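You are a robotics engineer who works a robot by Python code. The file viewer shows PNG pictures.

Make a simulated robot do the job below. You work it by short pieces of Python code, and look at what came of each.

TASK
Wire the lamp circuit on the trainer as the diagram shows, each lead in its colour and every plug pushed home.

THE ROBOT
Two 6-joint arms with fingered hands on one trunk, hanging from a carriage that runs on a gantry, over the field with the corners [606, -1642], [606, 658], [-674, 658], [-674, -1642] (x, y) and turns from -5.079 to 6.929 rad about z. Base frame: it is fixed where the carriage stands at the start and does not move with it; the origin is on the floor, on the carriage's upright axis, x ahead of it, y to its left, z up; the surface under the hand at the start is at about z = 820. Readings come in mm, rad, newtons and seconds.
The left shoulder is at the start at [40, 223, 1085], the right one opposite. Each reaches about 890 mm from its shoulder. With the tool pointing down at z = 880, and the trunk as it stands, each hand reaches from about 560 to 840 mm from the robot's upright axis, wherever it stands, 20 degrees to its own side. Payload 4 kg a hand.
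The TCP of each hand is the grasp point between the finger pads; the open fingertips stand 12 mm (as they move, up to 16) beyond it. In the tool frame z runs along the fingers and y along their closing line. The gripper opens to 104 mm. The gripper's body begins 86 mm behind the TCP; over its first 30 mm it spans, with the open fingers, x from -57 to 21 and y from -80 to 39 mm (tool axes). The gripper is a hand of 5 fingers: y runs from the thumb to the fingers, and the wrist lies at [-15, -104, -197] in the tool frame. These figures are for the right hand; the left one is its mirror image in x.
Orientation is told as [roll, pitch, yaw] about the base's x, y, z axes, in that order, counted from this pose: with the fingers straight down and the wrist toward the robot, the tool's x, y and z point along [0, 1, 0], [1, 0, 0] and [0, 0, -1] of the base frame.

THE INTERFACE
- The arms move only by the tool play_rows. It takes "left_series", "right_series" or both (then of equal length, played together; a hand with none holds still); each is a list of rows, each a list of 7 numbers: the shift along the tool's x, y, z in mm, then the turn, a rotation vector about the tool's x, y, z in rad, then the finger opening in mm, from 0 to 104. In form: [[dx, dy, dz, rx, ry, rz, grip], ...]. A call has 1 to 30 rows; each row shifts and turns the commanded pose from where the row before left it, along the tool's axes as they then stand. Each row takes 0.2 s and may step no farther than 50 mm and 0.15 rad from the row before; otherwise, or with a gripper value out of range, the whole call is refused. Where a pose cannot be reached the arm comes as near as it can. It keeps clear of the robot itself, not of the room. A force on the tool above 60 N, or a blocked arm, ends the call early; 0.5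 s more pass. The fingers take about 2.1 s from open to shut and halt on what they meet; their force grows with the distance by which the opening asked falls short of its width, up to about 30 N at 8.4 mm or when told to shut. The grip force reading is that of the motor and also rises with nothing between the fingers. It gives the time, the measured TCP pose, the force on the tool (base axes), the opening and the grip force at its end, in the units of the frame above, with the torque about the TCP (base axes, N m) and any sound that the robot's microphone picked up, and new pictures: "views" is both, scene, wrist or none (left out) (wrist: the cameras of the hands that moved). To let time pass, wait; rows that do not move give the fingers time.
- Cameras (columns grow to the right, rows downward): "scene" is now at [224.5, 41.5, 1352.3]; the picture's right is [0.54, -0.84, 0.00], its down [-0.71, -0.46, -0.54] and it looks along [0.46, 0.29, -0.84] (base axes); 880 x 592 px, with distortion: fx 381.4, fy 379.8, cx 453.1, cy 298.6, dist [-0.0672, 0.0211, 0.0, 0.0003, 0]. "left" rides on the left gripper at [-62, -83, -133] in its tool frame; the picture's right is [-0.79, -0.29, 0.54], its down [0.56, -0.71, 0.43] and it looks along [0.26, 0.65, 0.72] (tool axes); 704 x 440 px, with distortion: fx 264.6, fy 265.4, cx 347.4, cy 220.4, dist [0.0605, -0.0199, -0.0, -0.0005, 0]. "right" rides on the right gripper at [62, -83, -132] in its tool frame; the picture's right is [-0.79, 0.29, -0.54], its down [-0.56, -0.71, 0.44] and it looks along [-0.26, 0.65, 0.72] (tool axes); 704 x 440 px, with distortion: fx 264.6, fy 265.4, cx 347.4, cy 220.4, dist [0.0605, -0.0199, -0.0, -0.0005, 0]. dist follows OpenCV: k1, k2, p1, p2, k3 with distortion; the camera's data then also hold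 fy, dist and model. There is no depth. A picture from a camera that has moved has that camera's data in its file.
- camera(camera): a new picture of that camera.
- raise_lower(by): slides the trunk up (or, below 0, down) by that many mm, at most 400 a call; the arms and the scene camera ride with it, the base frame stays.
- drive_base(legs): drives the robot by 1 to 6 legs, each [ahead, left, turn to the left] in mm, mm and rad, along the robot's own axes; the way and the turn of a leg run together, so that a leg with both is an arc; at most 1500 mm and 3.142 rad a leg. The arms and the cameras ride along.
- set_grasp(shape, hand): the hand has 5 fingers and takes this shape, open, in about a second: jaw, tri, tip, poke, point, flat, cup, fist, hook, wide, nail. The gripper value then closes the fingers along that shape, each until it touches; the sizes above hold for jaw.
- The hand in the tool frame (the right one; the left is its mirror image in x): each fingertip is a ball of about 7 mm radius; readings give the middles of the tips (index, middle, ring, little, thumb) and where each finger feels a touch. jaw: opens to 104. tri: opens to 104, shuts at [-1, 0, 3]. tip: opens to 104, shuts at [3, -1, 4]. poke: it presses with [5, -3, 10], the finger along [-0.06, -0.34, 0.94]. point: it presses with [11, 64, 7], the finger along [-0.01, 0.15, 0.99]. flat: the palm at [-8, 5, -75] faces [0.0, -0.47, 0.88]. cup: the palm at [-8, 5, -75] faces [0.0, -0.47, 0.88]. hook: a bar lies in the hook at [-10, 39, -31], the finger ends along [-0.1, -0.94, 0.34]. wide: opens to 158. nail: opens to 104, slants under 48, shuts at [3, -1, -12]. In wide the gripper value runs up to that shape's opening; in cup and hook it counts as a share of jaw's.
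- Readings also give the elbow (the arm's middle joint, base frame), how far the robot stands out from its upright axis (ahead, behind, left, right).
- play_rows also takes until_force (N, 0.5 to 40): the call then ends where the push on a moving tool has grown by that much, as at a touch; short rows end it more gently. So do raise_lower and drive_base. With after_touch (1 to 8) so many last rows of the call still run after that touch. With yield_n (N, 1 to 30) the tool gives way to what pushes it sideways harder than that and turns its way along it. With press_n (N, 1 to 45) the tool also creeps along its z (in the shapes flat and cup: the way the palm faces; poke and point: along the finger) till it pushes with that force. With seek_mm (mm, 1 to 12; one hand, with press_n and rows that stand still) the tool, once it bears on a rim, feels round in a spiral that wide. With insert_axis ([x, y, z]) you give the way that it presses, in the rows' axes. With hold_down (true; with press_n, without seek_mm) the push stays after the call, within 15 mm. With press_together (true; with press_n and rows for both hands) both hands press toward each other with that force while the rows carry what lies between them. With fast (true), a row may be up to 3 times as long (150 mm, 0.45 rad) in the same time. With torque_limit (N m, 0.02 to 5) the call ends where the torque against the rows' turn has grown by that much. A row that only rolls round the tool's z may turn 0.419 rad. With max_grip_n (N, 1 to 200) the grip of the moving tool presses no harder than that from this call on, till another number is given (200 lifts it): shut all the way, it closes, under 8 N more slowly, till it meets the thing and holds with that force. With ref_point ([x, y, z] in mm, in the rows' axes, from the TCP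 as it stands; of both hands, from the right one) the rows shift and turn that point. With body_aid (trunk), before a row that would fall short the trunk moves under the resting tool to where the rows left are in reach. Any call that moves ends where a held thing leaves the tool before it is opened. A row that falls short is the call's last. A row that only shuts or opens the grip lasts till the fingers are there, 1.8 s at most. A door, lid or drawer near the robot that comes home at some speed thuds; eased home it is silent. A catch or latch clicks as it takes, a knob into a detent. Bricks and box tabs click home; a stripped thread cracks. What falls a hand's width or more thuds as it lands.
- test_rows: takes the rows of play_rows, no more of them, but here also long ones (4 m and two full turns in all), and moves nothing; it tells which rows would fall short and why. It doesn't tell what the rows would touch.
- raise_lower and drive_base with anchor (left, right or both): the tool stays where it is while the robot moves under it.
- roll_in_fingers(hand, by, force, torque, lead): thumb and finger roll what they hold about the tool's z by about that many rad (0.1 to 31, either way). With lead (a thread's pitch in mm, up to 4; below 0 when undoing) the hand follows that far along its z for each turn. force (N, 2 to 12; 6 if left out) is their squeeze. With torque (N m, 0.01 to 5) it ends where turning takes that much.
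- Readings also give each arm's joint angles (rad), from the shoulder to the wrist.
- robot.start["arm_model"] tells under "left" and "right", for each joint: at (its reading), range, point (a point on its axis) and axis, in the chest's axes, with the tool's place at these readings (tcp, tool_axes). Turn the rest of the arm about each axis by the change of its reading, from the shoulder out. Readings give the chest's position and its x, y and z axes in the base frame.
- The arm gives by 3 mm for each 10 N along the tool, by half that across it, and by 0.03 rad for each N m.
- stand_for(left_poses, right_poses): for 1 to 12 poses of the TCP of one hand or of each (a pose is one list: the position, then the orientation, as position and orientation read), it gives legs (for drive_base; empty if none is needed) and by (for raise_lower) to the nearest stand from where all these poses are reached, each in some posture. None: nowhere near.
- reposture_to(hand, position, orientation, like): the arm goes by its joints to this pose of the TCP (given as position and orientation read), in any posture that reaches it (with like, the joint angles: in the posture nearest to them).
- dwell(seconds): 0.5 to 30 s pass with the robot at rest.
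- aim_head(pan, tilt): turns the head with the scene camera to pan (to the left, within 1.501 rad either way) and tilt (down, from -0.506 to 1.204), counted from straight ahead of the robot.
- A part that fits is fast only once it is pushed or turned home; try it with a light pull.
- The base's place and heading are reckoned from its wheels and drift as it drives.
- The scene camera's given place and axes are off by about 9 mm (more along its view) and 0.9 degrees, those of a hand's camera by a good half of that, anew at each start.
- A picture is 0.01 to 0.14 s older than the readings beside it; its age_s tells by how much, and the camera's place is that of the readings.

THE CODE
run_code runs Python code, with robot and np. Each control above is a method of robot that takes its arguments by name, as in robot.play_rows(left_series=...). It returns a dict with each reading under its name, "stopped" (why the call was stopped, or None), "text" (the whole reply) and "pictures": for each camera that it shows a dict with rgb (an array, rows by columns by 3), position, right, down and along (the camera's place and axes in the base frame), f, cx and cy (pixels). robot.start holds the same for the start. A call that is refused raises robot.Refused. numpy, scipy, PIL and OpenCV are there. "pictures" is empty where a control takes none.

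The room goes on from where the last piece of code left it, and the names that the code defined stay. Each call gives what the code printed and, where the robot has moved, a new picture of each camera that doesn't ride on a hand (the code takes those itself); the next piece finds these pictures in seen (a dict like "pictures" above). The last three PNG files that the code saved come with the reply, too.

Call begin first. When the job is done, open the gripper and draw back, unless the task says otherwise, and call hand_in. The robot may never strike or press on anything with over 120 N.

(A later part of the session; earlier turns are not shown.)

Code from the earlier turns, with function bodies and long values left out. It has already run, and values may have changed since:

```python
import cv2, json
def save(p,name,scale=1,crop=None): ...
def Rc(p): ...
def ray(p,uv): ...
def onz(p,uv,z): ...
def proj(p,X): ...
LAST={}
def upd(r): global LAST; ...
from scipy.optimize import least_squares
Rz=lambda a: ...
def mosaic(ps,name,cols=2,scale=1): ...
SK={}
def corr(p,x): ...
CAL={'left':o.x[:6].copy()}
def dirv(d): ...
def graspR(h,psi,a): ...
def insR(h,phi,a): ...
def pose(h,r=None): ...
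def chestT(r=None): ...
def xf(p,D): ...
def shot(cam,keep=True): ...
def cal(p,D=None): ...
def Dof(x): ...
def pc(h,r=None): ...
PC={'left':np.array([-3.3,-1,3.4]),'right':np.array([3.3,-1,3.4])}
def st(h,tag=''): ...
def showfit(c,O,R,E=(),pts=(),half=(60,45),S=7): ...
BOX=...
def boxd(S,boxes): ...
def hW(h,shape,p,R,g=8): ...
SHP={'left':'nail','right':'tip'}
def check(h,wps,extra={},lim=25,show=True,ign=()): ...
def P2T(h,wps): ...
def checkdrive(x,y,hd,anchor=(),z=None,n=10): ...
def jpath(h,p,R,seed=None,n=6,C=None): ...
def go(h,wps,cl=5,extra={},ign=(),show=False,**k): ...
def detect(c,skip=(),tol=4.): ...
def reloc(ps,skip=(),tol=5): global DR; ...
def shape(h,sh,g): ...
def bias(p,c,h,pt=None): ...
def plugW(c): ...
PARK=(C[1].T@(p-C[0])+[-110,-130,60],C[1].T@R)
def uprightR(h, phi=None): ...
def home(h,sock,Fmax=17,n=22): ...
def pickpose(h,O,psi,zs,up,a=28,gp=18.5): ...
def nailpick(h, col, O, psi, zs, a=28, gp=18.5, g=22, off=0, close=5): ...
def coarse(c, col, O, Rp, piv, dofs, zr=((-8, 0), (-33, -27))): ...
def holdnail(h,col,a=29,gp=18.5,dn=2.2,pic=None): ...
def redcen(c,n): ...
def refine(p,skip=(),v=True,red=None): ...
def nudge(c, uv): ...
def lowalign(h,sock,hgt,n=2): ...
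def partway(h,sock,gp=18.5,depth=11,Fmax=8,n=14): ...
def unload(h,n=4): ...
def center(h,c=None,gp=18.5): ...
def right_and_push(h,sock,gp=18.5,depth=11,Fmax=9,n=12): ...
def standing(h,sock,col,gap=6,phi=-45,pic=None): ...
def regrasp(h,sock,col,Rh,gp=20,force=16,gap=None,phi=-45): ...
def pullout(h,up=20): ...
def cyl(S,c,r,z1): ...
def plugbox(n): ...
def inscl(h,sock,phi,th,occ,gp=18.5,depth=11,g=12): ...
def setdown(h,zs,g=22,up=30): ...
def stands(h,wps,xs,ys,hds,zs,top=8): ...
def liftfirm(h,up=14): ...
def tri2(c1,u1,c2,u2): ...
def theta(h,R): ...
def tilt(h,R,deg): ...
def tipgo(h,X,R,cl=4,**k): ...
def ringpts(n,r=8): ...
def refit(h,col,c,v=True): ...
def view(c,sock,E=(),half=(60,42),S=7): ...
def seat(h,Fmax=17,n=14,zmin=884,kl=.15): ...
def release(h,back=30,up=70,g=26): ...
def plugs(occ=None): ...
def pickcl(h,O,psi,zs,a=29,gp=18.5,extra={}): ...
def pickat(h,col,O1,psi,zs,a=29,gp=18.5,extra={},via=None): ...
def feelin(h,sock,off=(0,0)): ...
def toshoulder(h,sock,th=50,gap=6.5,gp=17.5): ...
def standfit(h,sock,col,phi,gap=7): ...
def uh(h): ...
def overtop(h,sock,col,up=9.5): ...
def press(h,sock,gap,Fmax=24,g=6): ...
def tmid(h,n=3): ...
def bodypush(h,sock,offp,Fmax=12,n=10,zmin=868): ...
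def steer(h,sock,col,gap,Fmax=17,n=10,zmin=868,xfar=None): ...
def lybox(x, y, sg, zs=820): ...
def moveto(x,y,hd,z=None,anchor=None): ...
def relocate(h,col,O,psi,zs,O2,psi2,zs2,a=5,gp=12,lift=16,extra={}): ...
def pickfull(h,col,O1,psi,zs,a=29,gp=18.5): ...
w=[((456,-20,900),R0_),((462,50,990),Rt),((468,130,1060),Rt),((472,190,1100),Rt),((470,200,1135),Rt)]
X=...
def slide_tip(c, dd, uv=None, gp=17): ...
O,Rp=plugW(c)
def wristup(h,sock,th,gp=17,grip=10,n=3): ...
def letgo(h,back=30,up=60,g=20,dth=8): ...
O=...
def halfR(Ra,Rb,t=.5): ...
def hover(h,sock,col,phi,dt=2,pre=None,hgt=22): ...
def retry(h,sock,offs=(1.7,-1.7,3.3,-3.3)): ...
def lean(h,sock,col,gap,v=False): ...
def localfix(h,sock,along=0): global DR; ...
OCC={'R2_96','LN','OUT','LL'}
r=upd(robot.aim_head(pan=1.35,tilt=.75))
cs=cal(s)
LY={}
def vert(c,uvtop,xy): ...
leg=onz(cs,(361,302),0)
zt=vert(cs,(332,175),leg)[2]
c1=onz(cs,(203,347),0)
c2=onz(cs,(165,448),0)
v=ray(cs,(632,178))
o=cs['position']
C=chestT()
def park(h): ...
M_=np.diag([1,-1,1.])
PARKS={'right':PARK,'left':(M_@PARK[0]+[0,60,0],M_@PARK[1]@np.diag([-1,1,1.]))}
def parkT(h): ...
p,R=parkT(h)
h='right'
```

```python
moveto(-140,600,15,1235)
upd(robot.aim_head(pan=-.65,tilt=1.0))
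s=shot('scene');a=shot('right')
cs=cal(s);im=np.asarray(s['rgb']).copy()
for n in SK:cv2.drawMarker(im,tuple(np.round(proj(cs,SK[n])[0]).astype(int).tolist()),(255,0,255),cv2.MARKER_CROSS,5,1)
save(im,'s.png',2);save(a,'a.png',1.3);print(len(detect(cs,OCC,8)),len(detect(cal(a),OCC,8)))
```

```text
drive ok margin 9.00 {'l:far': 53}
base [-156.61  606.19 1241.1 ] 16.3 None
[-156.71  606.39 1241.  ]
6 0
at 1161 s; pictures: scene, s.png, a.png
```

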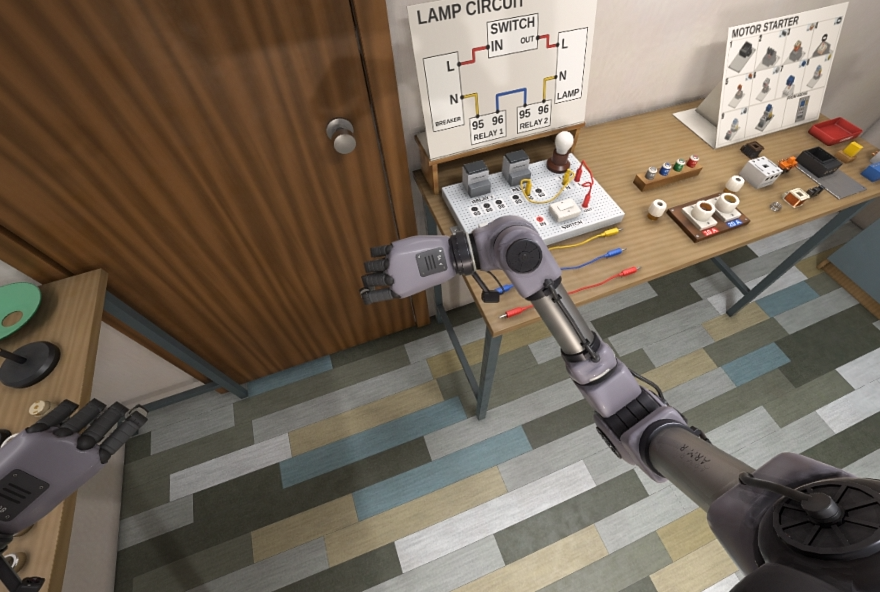

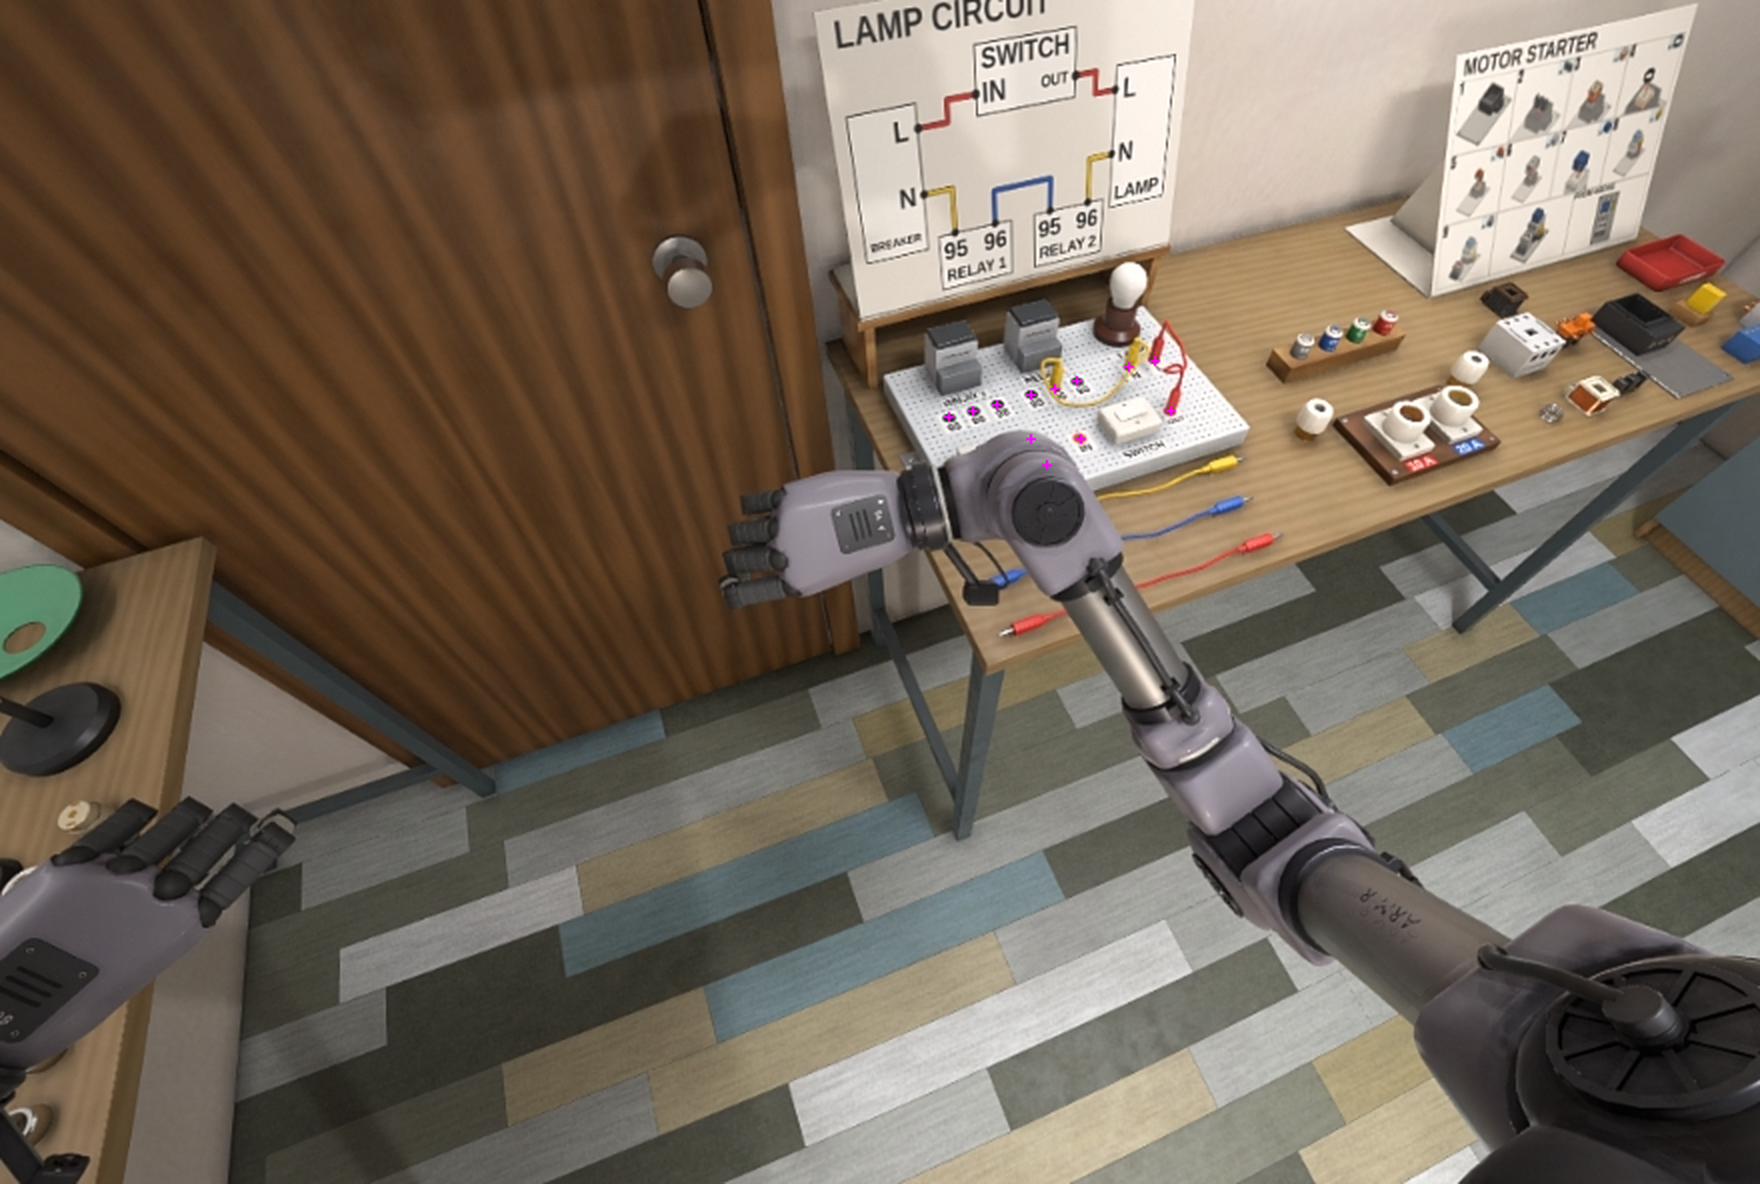

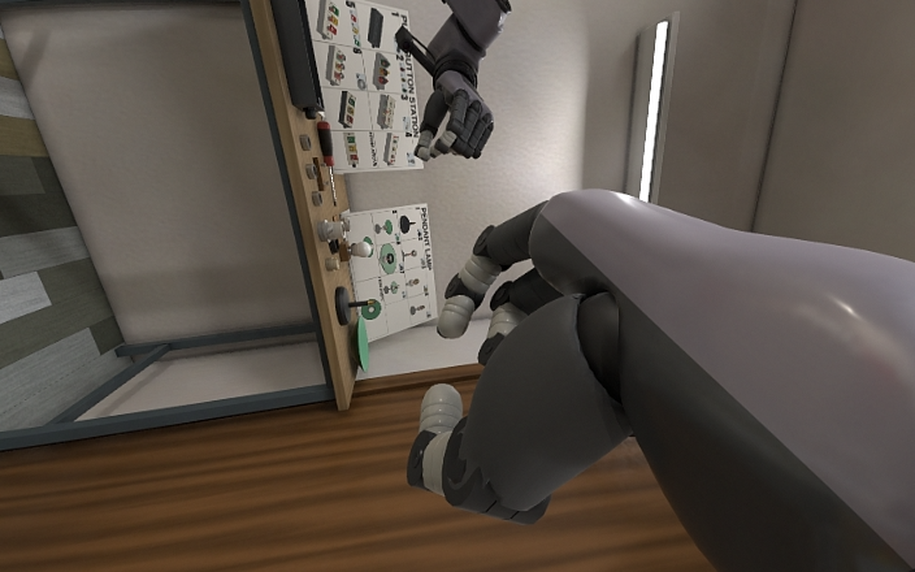

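```python
h='right'
reloc([s],OCC,tol=8)
X,R=np.array([540,215,1010.]),graspR(h,90,15)
go(h,jpath(h,X-R@PC[h],R,n=6),cl=20,show=True,extra=plugs())
upd(robot.dwell(seconds=.5));a1=shot(h);s=shot('scene');reloc([s,a1],OCC);c=refine(a1,OCC);print(bias(a1,c,h))
go(h,P2T(h,[((630,262,950),insR(h,50,45))]),cl=15,show=True,extra=plugs())
upd(robot.dwell(seconds=.5));a2=shot(h);c=refine(a2,OCC);print(bias(a2,c,h))
mosaic([a1,a2],'a.png',2,1.35);print(CAL)
```

```text
drift [ 0.01 -0.15] 0.04 [6] res 0.17 0.07
ok  m0.53 e0.000 sv0.39 [ 0.3  0.4  1.9  1.3 -1.2 -1.2] {}
ok  m0.60 e0.000 sv0.41 [ 0.4  0.5  1.9  1.2 -1.2 -0.8] {}
ok  m0.67 e0.000 sv0.42 [ 0.4  0.6  1.8  1.1 -1.3 -0.5] {}
ok  m0.71 e0.000 sv0.39 [ 0.4  0.7  1.7  1.  -1.3 -0.1] {}
ok  m0.68 e0.000 sv0.35 [ 0.4  0.8  1.7  0.9 -1.3  0.2] {}
ok  m0.65 e0.000 sv0.30 [ 0.4  0.9  1.6  0.8 -1.4  0.6] {}
drift [-1.08 -2.11] -0.06 [8, 7] res 0.99 0.23
right 7 sockets; shift [-0.36  0.13  1.58] [-1.2  0.3  0.6] err 0.16
[ 0.64 -0.08 -1.47]
ok  m0.67 e0.000 sv0.32 [ 0.5  0.5  1.4  0.3 -0.8 -0.7] {}
right 8 sockets; shift [-0.05  0.8   2.55] [ 1.3  1.5 -0. ] err 0.15
[ 2.55 -0.71 -0.42]
{'left': array([ 3.58, -1.9 , -5.96, -0.01, -0.  ,  0.  ]), 'scene': array([ 3.93,  1.6 , -1.11, -0.01, -0.01,  0.01]), 'right': array([ 6.35, -6.36,  6.63,  0.  ,  0.  , -0.  ])}
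at 1172 s; pictures: scene, a.png
```

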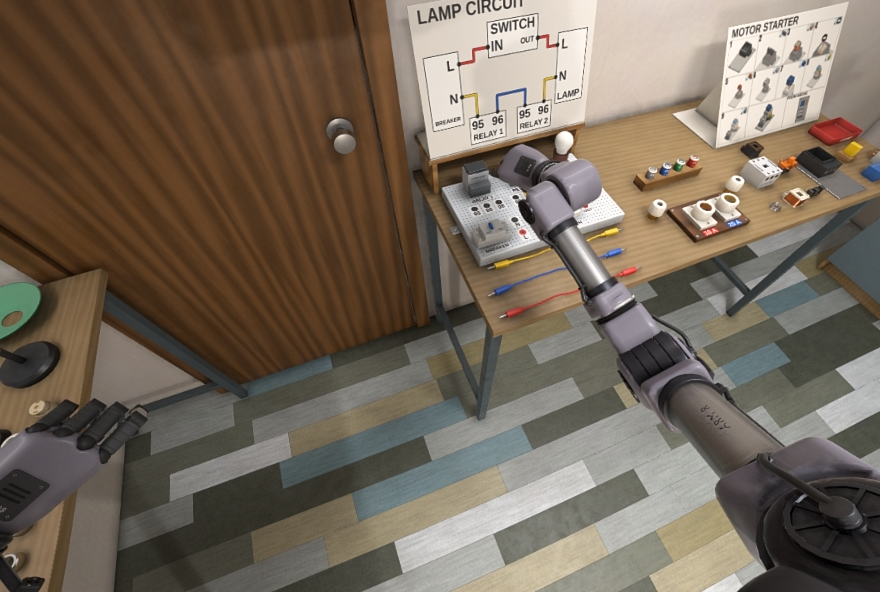

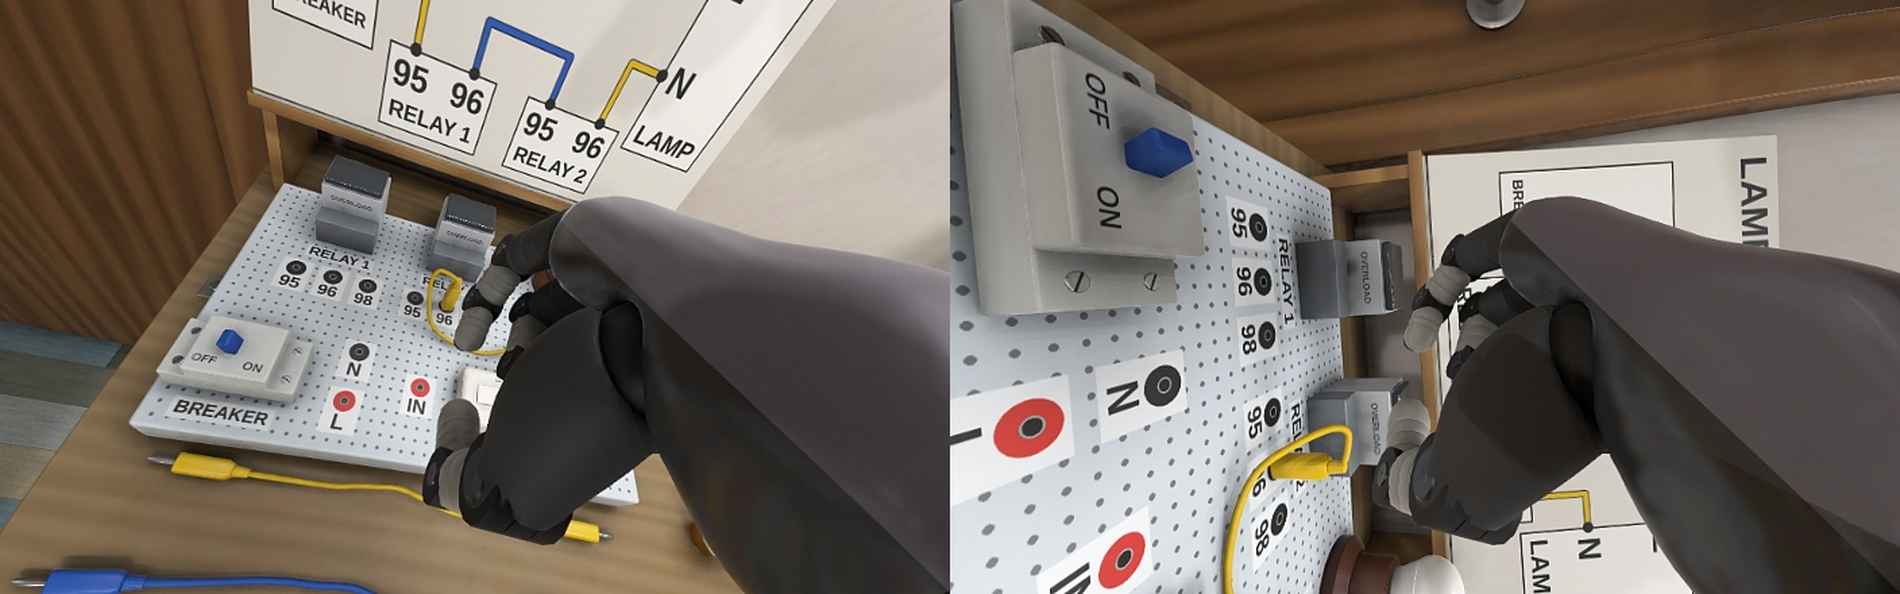

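```python
ps=[a1,a2]
for X,R in [((650,270,975),insR(h,75,55)),((640,260,985),insR(h,30,60)),((620,250,965),graspR(h,70,-10)),((600,215,975),graspR(h,105,10)),((560,230,960),graspR(h,90,29))]:
    try: go(h,P2T(h,[(X,R)]),cl=12,extra=plugs())
    except RuntimeError as e: print(e);continue
    upd(robot.dwell(seconds=.5));ps.append(shot(h))
s=shot('scene')
obs=[detect(cal(p),OCC,5) for p in ps];obS=detect(cal(s),OCC,5);print([len(o) for o in obs],len(obS))
x0=CAL['right'].copy()
def f(x):
    D=Dof(np.r_[x[6:8],0,x[8]]);r=[]
    for i,(p,ob) in enumerate(zip(ps,obs)):
        c=xf(corr(p,x[:6]),D);e=x[9+3*i:12+3*i];c=dict(c,position=c['position']+e)
        r+=[(proj(c,SK[n])[0]-b)/.25 for n,b in ob.items()]
    c=cal(s,D);r+=[(proj(c,SK[n])[0]-b)/.6 for n,b in obS.items()]
    return np.r_[np.ravel(r),(x[:6]-x0)/[2,2,2,.006,.006,.006],x[8]/.004,x[9:]/.5]
o=least_squares(f,np.r_[x0,np.zeros(3+3*len(ps))],x_scale=np.r_[1,1,1,.003,.003,.003,1,1,.003,np.ones(3*len(ps))],loss='soft_l1')
print('dCAL',o.x[:3]-x0[:3],(o.x[3:6]-x0[3:])*1e3,'D',o.x[6:8],np.degrees(o.x[8]),'per-pose',o.x[9:].reshape(-1,3).round(1).tolist());print(np.sqrt(np.diag(np.linalg.inv(o.jac.T@o.jac)))[:9])
```

```text
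ok  m0.69 e0.000 sv0.32 [ 0.5  0.9  1.4  1.  -1.2  0.5] {'arch': 10}
path not ok
[7, 8, 5, 8, 8, 8] 8
dCAL [-0.39  1.74  1.26] [0.45 1.78 1.34] D [ 0.34 -0.88] 0.02041117045506899 per-pose [[-0.2, -0.6, -0.1], [0.1, -0.4, 0.1], [-0.6, 0.2, -0.1], [0.4, -0.5, -1.4], [0.2, 0.8, 0.3], [0.1, -0.0, 0.2]]
[0.47 0.54 0.45 0.   0.   0.   0.49 0.37 0.  ]
at 1181 s; pictures: scene
```

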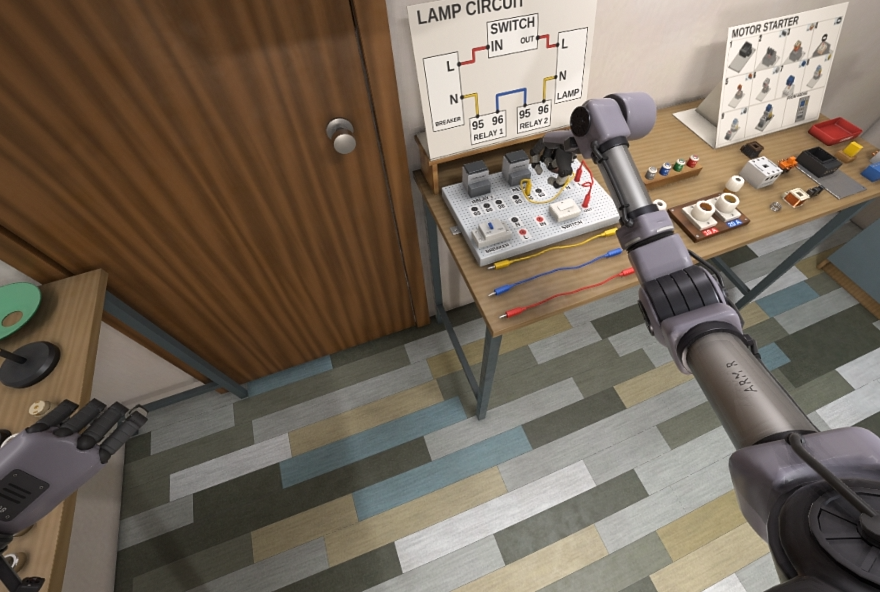

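```python
CAL['right']=o.x[:6].copy();DR=Dof(np.r_[o.x[6:8],0,o.x[8]])
go(h,P2T(h,[((470,340,950),graspR(h,90,29))]),cl=12,extra=plugs())
O1,psi,im=pickat(h,'b',[455,388,826],90,820,extra=LY);print(pickcl(h,O1,psi,820,gp=20,extra=LY));a=shot(h)
save(np.hstack([im,cv2.resize(np.asarray(a['rgb']),(1008,630))]),'a.png');st(h);print(LAST['right_fingertips'],PC)
```

```text
lying plug face [455.11 387.63 826.  ] psi 94.3 67
{'table': 0, 'r2L': 3, 'y1L': 4, 'y1Lp': 9, 'board': 19, 'r2Lp': 19}
 pc [453.44 371.51 854.16] F [0.14 0.21 0.52] g 21.1 0.0 tips [[471.6, 370.9, 854.2], [435.6, 371.7, 853.6]] touch None  
[[7.4, 16.5, -12.1], [-9.5, -4.2, -46.4], [-26.0, -7.1, -55.2], [-41.2, -9.7, -62.1], [-0.3, -18.7, -12.4]] {'left': array([ -3.8,  -1.3, -12.4]), 'right': array([  3.8,  -1.3, -12.4])}
at 1185 s; pictures: scene, a.png
```

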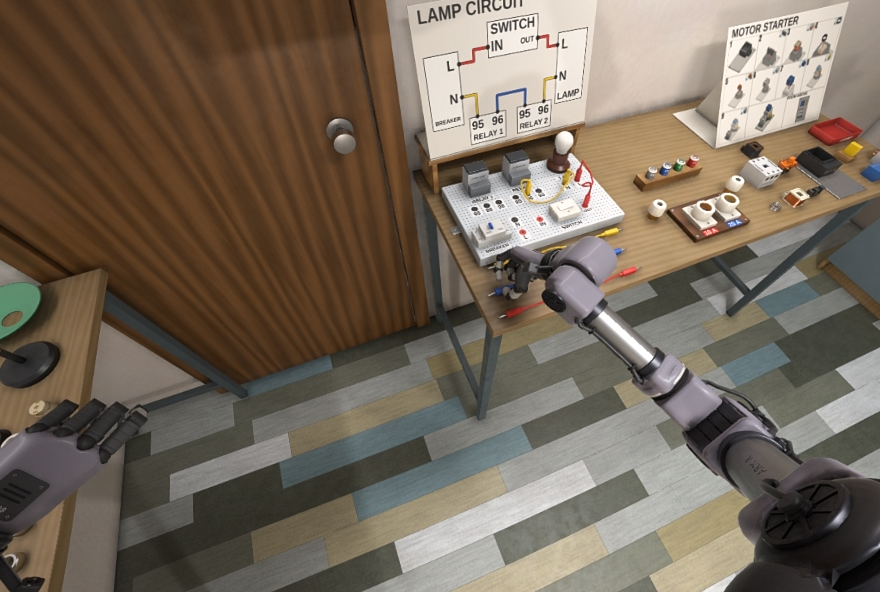

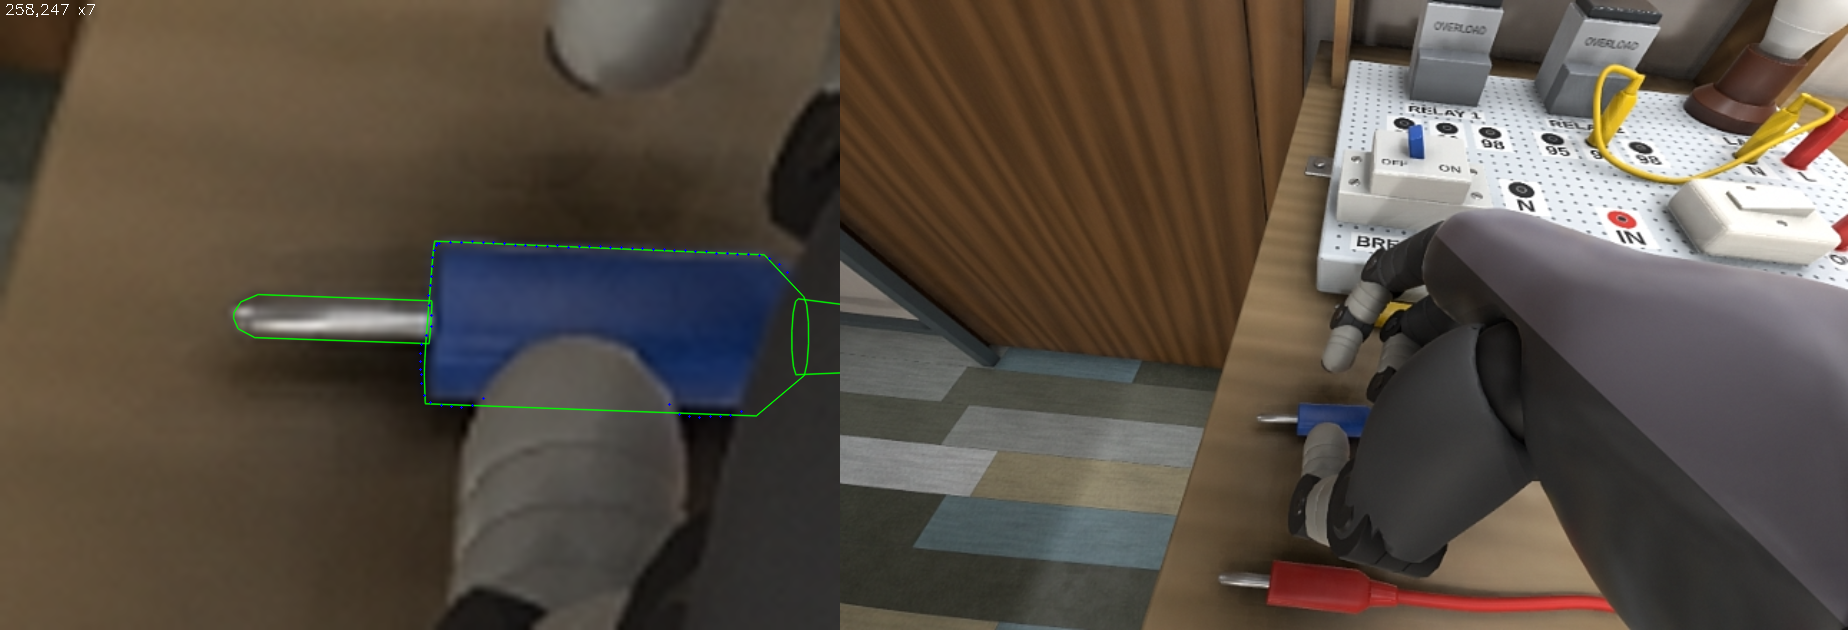

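```python
pickfull(h,'b',O1,psi,820,a=29,gp=20)
```

```text
lying plug face [455.09 387.57 826.  ] psi 94.3 67
down pc [457.18 368.06 829.88] F [0.5 1.1 1.6] g 22.0 0.0 tips [[475.3, 368.8, 829.8], [439.3, 367.0, 829.4]] touch [(4, [444.4, 366.5, 821.6])] stopped in row 11 (right hand): the force on the tool changed by as much as was asked; the commanded pose now lies on the row's line, as far along as the tool got 
closed pc [456.83 367.01 827.97] F [-0.81  0.12  3.16] g 7.4 5.5 tips [[466.4, 368.4, 827.5], [443.3, 365.7, 829.3]] touch [(0, [460.8, 366.7, 828.0]), (4, [449.5, 365.6, 824.1])]  
lifted pc [457.43 366.31 840.87] F [0.  0.7 0.8] g 6.2 3.3 tips [[467.0, 367.7, 840.4], [443.7, 364.4, 840.4]] touch [(0, [461.5, 366.7, 840.9]), (4, [448.5, 365.7, 841.5])]  
firm pc [457.46 366.21 840.77] F [ 0.35 -0.21 -0.36] g 4.7 13.8 tips [[466.2, 367.4, 841.1], [444.5, 362.6, 840.4]] touch [(0, [462.2, 367.9, 839.2]), (4, [449.1, 366.4, 838.9])]  
fit d [ 0.18 -0.01  0.97] [-0.32 -1.3  -4.19] sd [0.1  0.15 0.08] [0.77 0.36 1.69] n [91] med 0.19
[453.5  385.71 838.43] [-0.13  0.99 -0.01] gp 19.9
at 1196 s; pictures: scene, a.png
```

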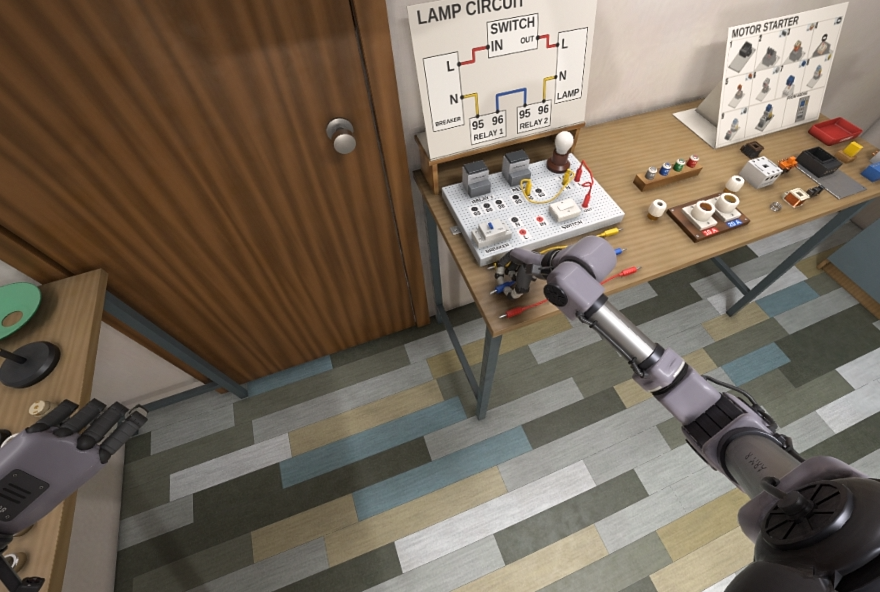

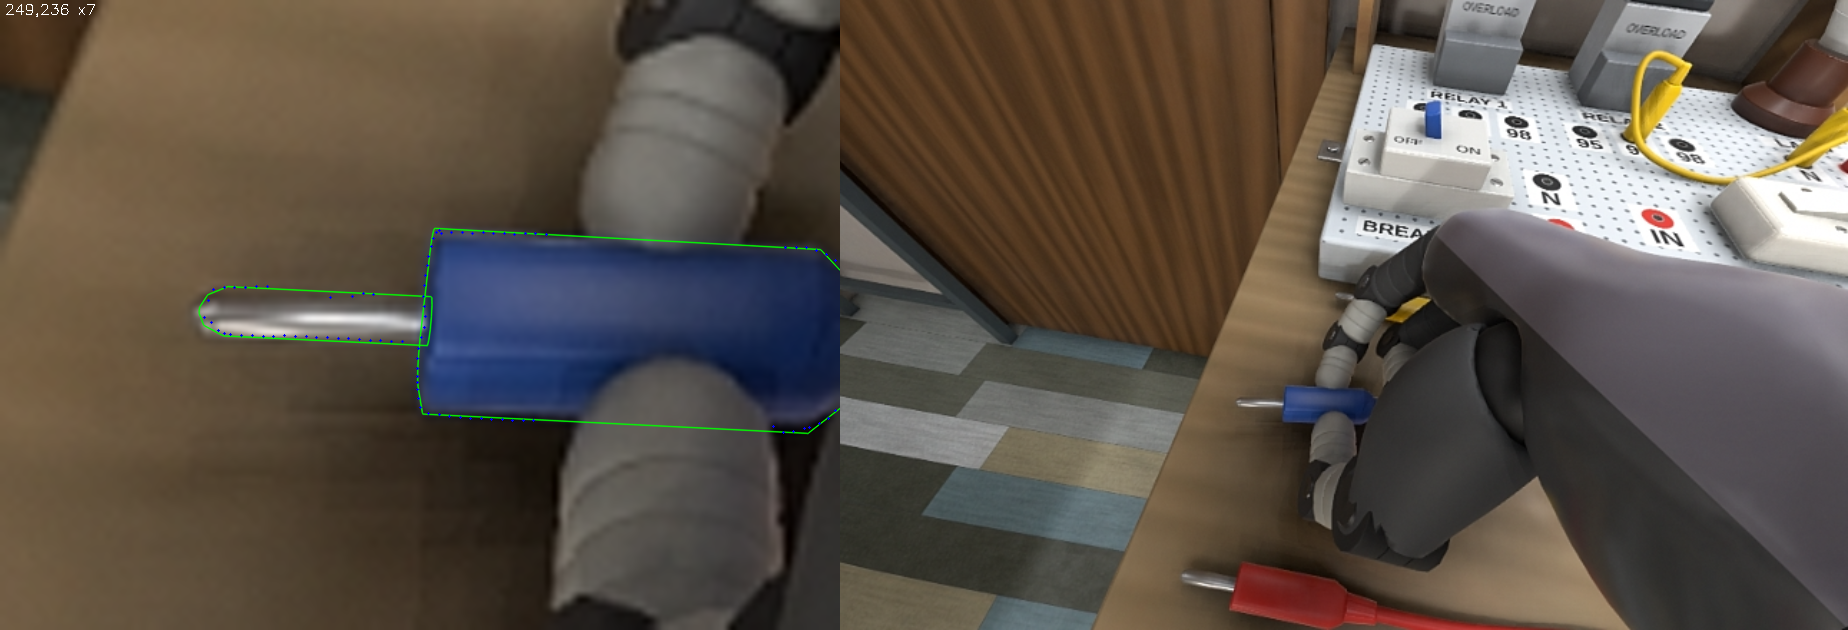

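```python
def pickmap(h,occ,psis,xs,ys,zs=850):
    sh,pc_=SHP[h],PC[h].copy();B={k:v for k,v in {**BOX,**plugs(occ)}.items() if k not in('board','table','arch','far','cab','knob','wall')}
    print('      y: '+' '.join('%3d'%y for y in ys))
    for ps in psis:
        print('psi',ps);R=graspR(h,ps,29);S0=hW(h,'nail',-R@PC[h],R,22)
        for x in xs[::-1]:
            row=[]
            for y in ys:
                X=np.array([x,y,zs+7.]);S=S0+np.r_[X,0];P=np.array([np.r_[X+dirv(ps)*t,r_] for t,r_ in((-20,6),(0,6),(14,6),(35,2))])
                m=min(min(boxd(S,B).values()),min(boxd(P,B).values())+6);row.append('%3d'%m if m>=3 else '  .')
            print('  x %4d  '%x+' '.join(row))
pickmap('right',['R2_95','R2_96'],(80,105,130,155,180),np.arange(555,650,15),np.arange(300,200,-12))
```

```text
y: 300 288 276 264 252 240 228 216 204
psi 80
  x  645    .   .   .   .   .   .   .   .   .
  x  630    .   .   4   .   .   .   .   .   .
  x  615    .   .   6   6   .   .   .   .   .
  x  600    .   .   6   7   .   .   .   .   .
  x  585    .   .   .   6   .   .   .   .   .
  x  570    .   .   .   6   .   .   .   .   .
  x  555    .   4   4   6  11   .   .   .   .
psi 105
  x  645    .   .   .   .   .   .   .   .   .
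  x  630    .   .   .   .   .   .   .   .   .
  x  615    .   5   5   7   5   .   .   .   .
  x  600    .   .   .   7   .   .   .   .   .
  x  585    .   .   .   7   .   .   .   .   .
  x  570    .   .   5   7   .   .   .   .   .
  x  555    .   .  12   9   .   .   .   .   .
psi 130
  x  645    .   .   .   .   .   .   .   .   .
  x  630    .   .   .   .   .   .   .   .   .
  x  615    .   .   .   .   .   .   .   .   .
  x  600    .   .   .   5   4   .   .   .   .
  x  585    .   .   .  13  10   .   .   .   .
  x  570    .   .   .   8  10   .   .   .   .
  x  555    .   .   .   7  10   .   .   .   .
psi 155
  x  645    .   .   .   .   .   .   .   .   .
  x  630    .   .   .   .   .   .   .   .   .
  x  615    .   .   .   .   .   .   .   .   .
  x  600    .   .   .   .   .   .   .   .   .
  x  585    .   .   .   .   .   .   .   .   .
  x  570    .   .   .   .   .  13   .   .   .
  x  555    .   .   .   .   .  13   .   .   .
psi 180
  x  645    .   .   .   .   .   .   .   .   .
  x  630    5   5   5   .   .   .   .   .   .
  x  615    .   4   5   .   .   .   .   .   .
  x  600    .   .   .   .   .   .   .   .   .
  x  585    .   .   .   .   .   .   .   .   .
  x  570    .   .   .   .   .   4   .   .   .
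  x  555    .   .   .   .   .   4   3   .   .
at 1196 s; pictures: none, as the robot has not moved
```

```python
R0_=pose(h)[1];Ru=tilt(h,uprightR(h,40),8);print(theta(h,Ru))
w=[((460,335,915),R0_),((468,280,990),halfR(R0_,Ru,.55)),((475,215,1045),Ru),((478,175,1085),Ru),((490,190,1115),Ru)]
go(h,P2T(h,w),cl=8,show=True,step=14,astep=.08,extra=plugs())
upd(robot.dwell(seconds=2));st(h);a=shot(h);s=shot('scene');c=cal(a);O,Rp=plugW(c)
save(np.hstack([showfit(c,O,Rp),cv2.resize(np.asarray(a['rgb']),(1008,630))]),'a.png');save(s,'s.png',4,(430,120,700,350))
```

```text
37.09885721863793
ok  m0.60 e0.000 sv0.33 [ 0.   0.9  1.9  0.8 -1.1  0.9] {}
ok  m0.44 e0.000 sv0.20 [ 0.   0.9  2.1  0.4 -1.2  0.5] {}
BAD m0.41 e0.208 sv0.00 [-0.2  1.2  2.1 -0.  -0.9  0.4] {}
BAD m0.43 e0.398 sv0.03 [-0.2  1.3  2.1  0.1 -0.8  0.4] {}
BAD m0.40 e0.405 sv0.16 [ 0.2  1.   2.1  0.4 -1.1 -0.1] {}
ok  m0.60 e0.000 sv0.33 [ 0.   0.9  1.9  0.8 -1.1  0.9] {}
ok  m0.44 e0.000 sv0.20 [ 0.   0.9  2.1  0.4 -1.2  0.5] {}
BAD m0.41 e0.208 sv0.00 [-0.2  1.2  2.1 -0.  -0.9  0.4] {}
BAD m0.43 e0.398 sv0.03 [-0.2  1.3  2.1  0.1 -0.8  0.4] {}
BAD m0.40 e0.405 sv0.16 [ 0.2  1.   2.1  0.4 -1.1 -0.1] {}
Traceback (most recent call last):
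  File "code181", line 3, in <module>
    go(h,P2T(h,w),cl=8,show=True,step=14,astep=.08,extra=plugs())
    ~~^^^^^^^^^^^^^^^^^^^^^^^^^^^^^^^^^^^^^^^^^^^^^^^^^^^^^^^^^^^
  File "code45", line 13, in go
    check(h,wps,extra,ign=ign);raise RuntimeError('path not ok')
                               ^^^^^^^^^^^^^^^^^^^^^^^^^^^^^^^^^
RuntimeError: path not ok
at 1196 s; pictures: none, as the robot has not moved
```

```python
for phi,dt in ((40,8),(55,15),(55,25),(40,25)):
    Ru=tilt(h,uprightR(h,phi),dt)
    w=[((460,335,915),R0_),((470,290,990),halfR(R0_,Ru,.3)),((485,250,1060),halfR(R0_,Ru,.6)),((500,245,1115),Ru),((540,320,1150),Ru),((580,270,1040),Ru)]
    print(phi,dt);print(check(h,P2T(h,w),plugs()))
```

```text
40 8
ok  m0.60 e0.000 sv0.33 [ 0.   0.9  1.9  0.8 -1.1  0.9] {}
ok  m0.49 e0.000 sv0.19 [ 0.   1.1  2.   0.7 -1.1  0.7] {}
ok  m0.44 e0.000 sv0.08 [ 0.   1.2  2.1  0.5 -1.1  0.6] {}
ok  m0.40 e0.000 sv0.10 [ 0.1  1.   2.1  0.2 -1.1  0. ] {}
ok  m0.43 e0.000 sv0.24 [ 0.6  0.4  2.  -0.  -1.4 -0.5] {}
ok  m0.57 e0.000 sv0.40 [ 0.4  0.5  1.7 -0.  -1.  -0.4] {}
(np.True_, np.float64(29.549903504601424))
55 15
ok  m0.60 e0.000 sv0.33 [ 0.   0.9  1.9  0.8 -1.1  0.9] {}
ok  m0.51 e0.000 sv0.14 [-0.1  1.2  2.   0.8 -0.9  0.7] {}
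BAD m0.46 e0.365 sv0.01 [-0.1  1.4  2.1  0.9 -0.8  0.5] {}
BAD m0.44 e0.398 sv0.00 [-0.3  1.7  2.1  0.5 -0.5  0.4] {}
BAD m0.45 e0.095 sv0.07 [-0.4  2.   1.9  0.1 -0.5  1.1] {}
ok  m0.36 e0.000 sv0.11 [-0.8  2.1  1.5 -0.9 -0.3  2.3] {}
(np.False_, np.float64(29.549903504601424))
55 25
ok  m0.60 e0.000 sv0.33 [ 0.   0.9  1.9  0.8 -1.1  0.9] {}
ok  m0.53 e0.000 sv0.14 [-0.1  1.2  2.   0.9 -0.9  0.7] {}
BAD m0.50 e0.387 sv0.03 [-0.1  1.5  2.   1.  -0.7  0.5] {}
BAD m0.45 e0.422 sv0.01 [ 0.   1.4  2.1  1.  -0.8 -0.1] {}
ok  m0.49 e0.000 sv0.02 [-0.4  2.1  1.9  0.5 -0.3  0.9] {}
BAD m0.00 e0.362 sv0.01 [-0.8  2.3  1.4 -1.7 -0.1  3. ] {}
(np.False_, np.float64(29.549903504601424))
40 25
ok  m0.60 e0.000 sv0.33 [ 0.   0.9  1.9  0.8 -1.1  0.9] {}
ok  m0.52 e0.000 sv0.17 [ 0.   1.1  2.   0.8 -1.1  0.8] {}
BAD m0.49 e0.043 sv0.00 [-0.   1.4  2.   0.8 -0.9  0.6] {}
BAD m0.44 e0.005 sv0.01 [ 0.2  1.2  2.1  0.6 -1.1  0.1] {}
ok  m0.42 e0.000 sv0.20 [ 0.7  0.5  1.9  0.2 -1.6 -0.4] {}
ok  m0.48 e0.000 sv0.36 [ 0.5  0.6  1.7  0.3 -1.2 -0.3] {}
(np.False_, np.float64(29.549903504601424))
at 1196 s; pictures: none, as the robot has not moved
```

```python
Ru=tilt(h,uprightR(h,42),8)
W=[((460,335,915),R0_),((470,280,990),halfR(R0_,Ru,.3)),((485,230,1060),halfR(R0_,Ru,.6)),((490,210,1115),Ru),((530,320,1140),Ru),(SK['R2_95']+[0,0,33],insR(h,45,31)),(SK['R2_95']+[0,0,20],insR(h,45,38))]
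cf=stands(h,W,[-260,-220,-180,-140,-100],[440,480,520,560,600],[5,12,20,28],[1200,1240],5)
```

```text
(-140, 600, 5, 1200) m [0.5  0.4  0.44 0.47 0.42 0.59 0.6 ] sv [0.43 0.37 0.35 0.34 0.46 0.17 0.22] q5 [ 0.6  0.5  0.4  0.2 -0.2 -0.   0.1] q6 [-1.5 -1.6 -1.6 -1.4 -1.4 -0.3 -0.4]
(-220, 440, 28, 1200) m [0.58 0.47 0.44 0.41 0.56 0.76 0.76] sv [0.36 0.26 0.22 0.21 0.47 0.15 0.2 ] q5 [ 0.6  0.5  0.3  0.1 -0.3 -0.6 -0.3] q6 [-1.4 -1.5 -1.6 -1.4 -1.4 -0.4 -0.4]
(-180, 480, 20, 1200) m [0.53 0.39 0.37 0.37 0.48 0.7  0.71] sv [0.38 0.3  0.27 0.27 0.47 0.17 0.23] q5 [ 0.5  0.4  0.3  0.  -0.4 -0.4 -0.2] q6 [-1.5 -1.6 -1.6 -1.5 -1.5 -0.4 -0.5]
(-180, 520, 20, 1200) m [0.53 0.45 0.43 0.36 0.52 0.77 0.78] sv [0.34 0.24 0.19 0.15 0.44 0.17 0.23] q5 [ 0.7  0.6  0.5  0.2 -0.2 -0.3 -0.1] q6 [-1.3 -1.5 -1.5 -1.3 -1.5 -0.4 -0.5]
(-140, 560, 12, 1200) m [0.51 0.44 0.42 0.34 0.49 0.67 0.68] sv [0.37 0.28 0.25 0.23 0.43 0.2  0.26] q5 [ 0.7  0.6  0.4  0.2 -0.2 -0.2 -0. ] q6 [-1.4 -1.6 -1.6 -1.4 -1.5 -0.4 -0.5]
at 1196 s; pictures: none, as the robot has not moved
```

```python
go(h,P2T(h,[((460,345,900),R0_)]),cl=8,step=12)
moveto(-145,555,11,1215,anchor='right');st(h)
s=shot('scene');a=shot(h);reloc([s,a],OCC)
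w=[((470,280,990),halfR(R0_,Ru,.3)),((482,215,1050),halfR(R0_,Ru,.7)),((485,195,1085),Ru),((495,210,1120),Ru)]
go(h,P2T(h,w),cl=8,show=True,step=14,astep=.08,extra=plugs())
upd(robot.dwell(seconds=2));st(h);a=shot(h);s=shot('scene');c=cal(a);O,Rp=plugW(c)
save(np.hstack([showfit(c,O,Rp),cv2.resize(np.asarray(a['rgb']),(1008,630))]),'a.png');save(s,'s.png',4,(400,120,670,350))
```

```text
drive ok margin 0.58 {'l:far': 48, 'r:brk2': 57, 'r:board': 59}
base [-143.59  555.14 1241.6 ] 11.0 None
[-144.28  554.54 1215.2 ]
 pc [460.98 345.46 900.98] F [ 0.35  0.12 -0.32] g 4.1 13.8 tips [[470.1, 347.0, 899.3], [447.2, 344.0, 900.7]] touch [(0, [465.8, 347.1, 900.1]), (4, [453.3, 346.3, 898.7])]  
drift [-0.5  -0.84] -0.25 [7, 5] res 0.44 0.15
ok  m0.45 e0.000 sv0.32 [ 0.4  0.6  2.   0.5 -1.6  0.4] {}
ok  m0.43 e0.000 sv0.28 [ 0.4  0.7  2.1  0.3 -1.4 -0. ] {}
ok  m0.37 e0.000 sv0.25 [ 0.3  0.7  2.1  0.2 -1.2 -0.3] {}
ok  m0.39 e0.000 sv0.29 [ 0.4  0.6  2.1  0.2 -1.4 -0.4] {}
 pc [ 495.17  210.04 1119.04] F [ 0.13  0.   -0.29] g 4.1 13.2 tips [[503.0, 215.1, 1118.5], [485.1, 200.5, 1118.6]] touch [(0, [499.9, 212.1, 1118.1]), (4, [490.2, 203.7, 1117.9])]
at 1210 s; pictures: scene, a.png, s.png
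```

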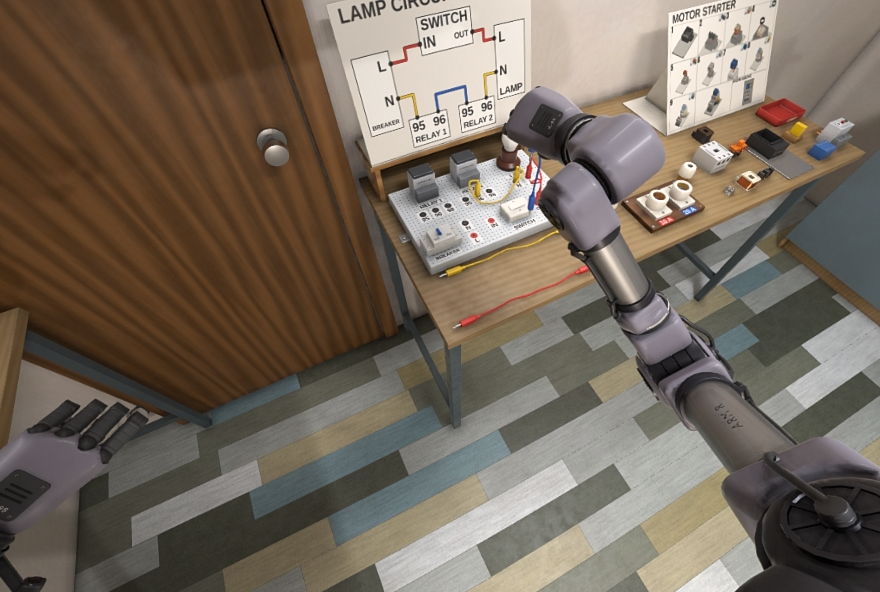

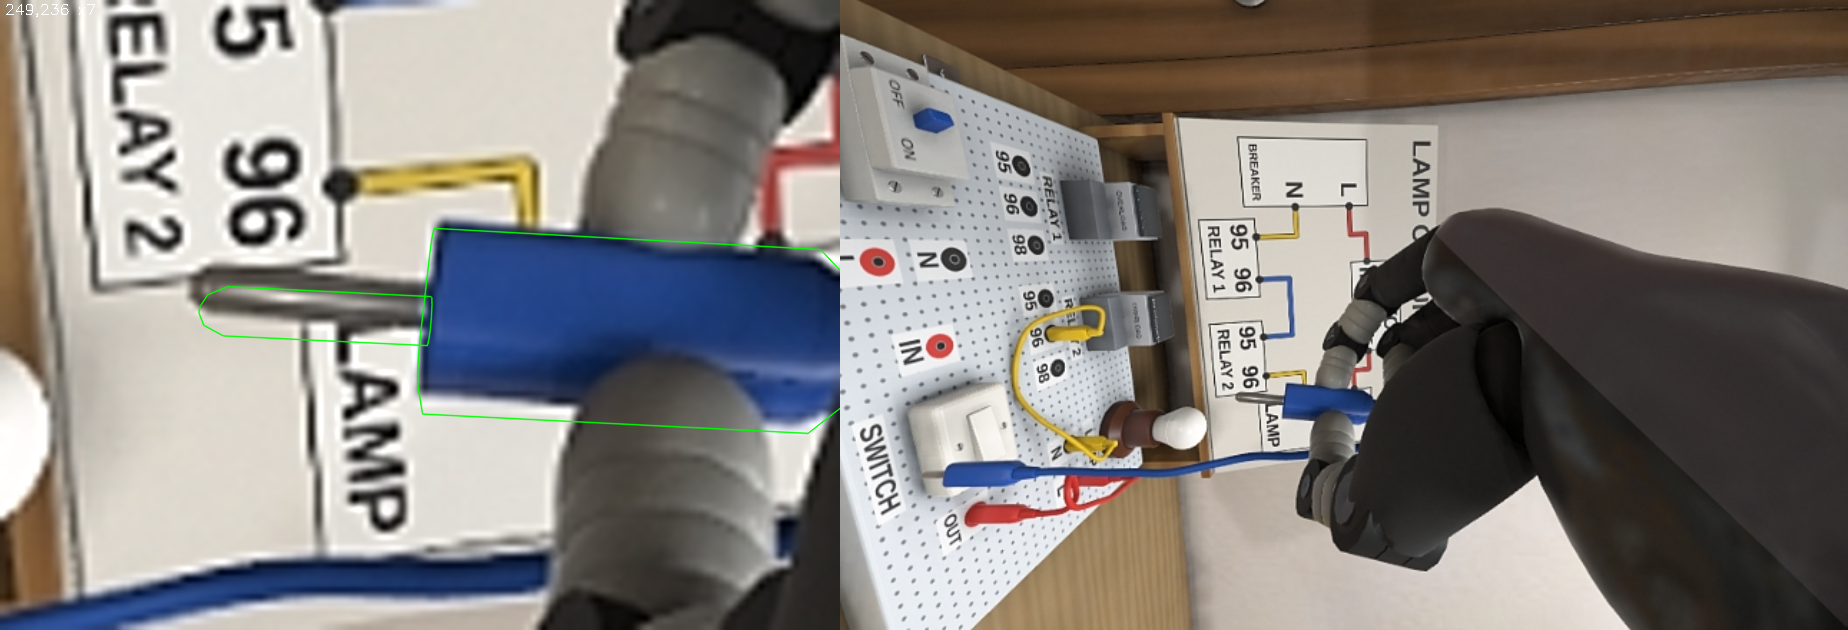

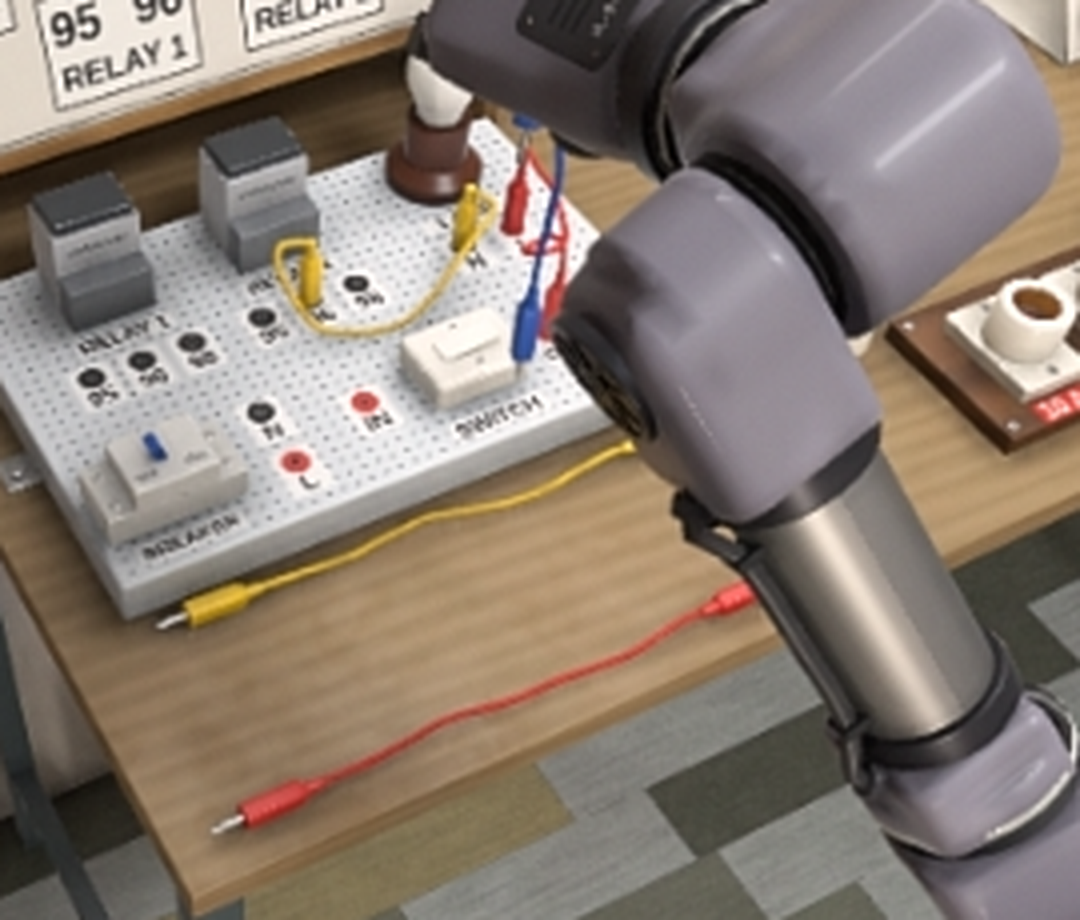

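```python
cs=refine(s,OCC);ca=refine(a,OCC)
f,e=tri2(cs,(400+524/4-.4,120+361/4-.4),ca,((950-840)/1.432,475/1.432));print(f,e,f-pc(h));OFFH=f-[0,0,18]-pc(h)
X0=np.array([560,280,850])-OFFH;print(X0)
go(h,P2T(h,[(np.r_[X0[:2],X0[2]+35],Ru)]),cl=8,show=True,step=8,extra=plugs())
upd(robot.dwell(seconds=2));st(h);a=shot(h);s=shot('scene')
save(a,'a.png',2);save(s,'s.png',4,(400,120,670,350))
```

```text
scene 8 sockets; shift [ 0.01  0.01 -0.02] [ 0.  -0.4 -2.3] err 0.13
right 8 sockets; shift [-0.03  1.59  0.42] [ 2.4 -0.1 -1.5] err 0.17
[529.82 156.14 914.96] 2.3026815743469307 [  34.65  -53.9  -204.08]
[ 525.35  333.9  1072.08]
ok  m0.39 e0.000 sv0.33 [ 0.6 -0.   2.  -0.3 -1.4 -0.8] {}
 pc [ 525.76  335.27 1109.  ] F [-0.22 -0.11 -0.38] g 4.2 13.3 tips [[533.7, 340.3, 1108.4], [515.7, 325.7, 1108.6]] touch [(0, [530.5, 337.6, 1108.1]), (4, [520.6, 328.9, 1107.8])]
at 1216 s; pictures: scene, a.png, s.png
```

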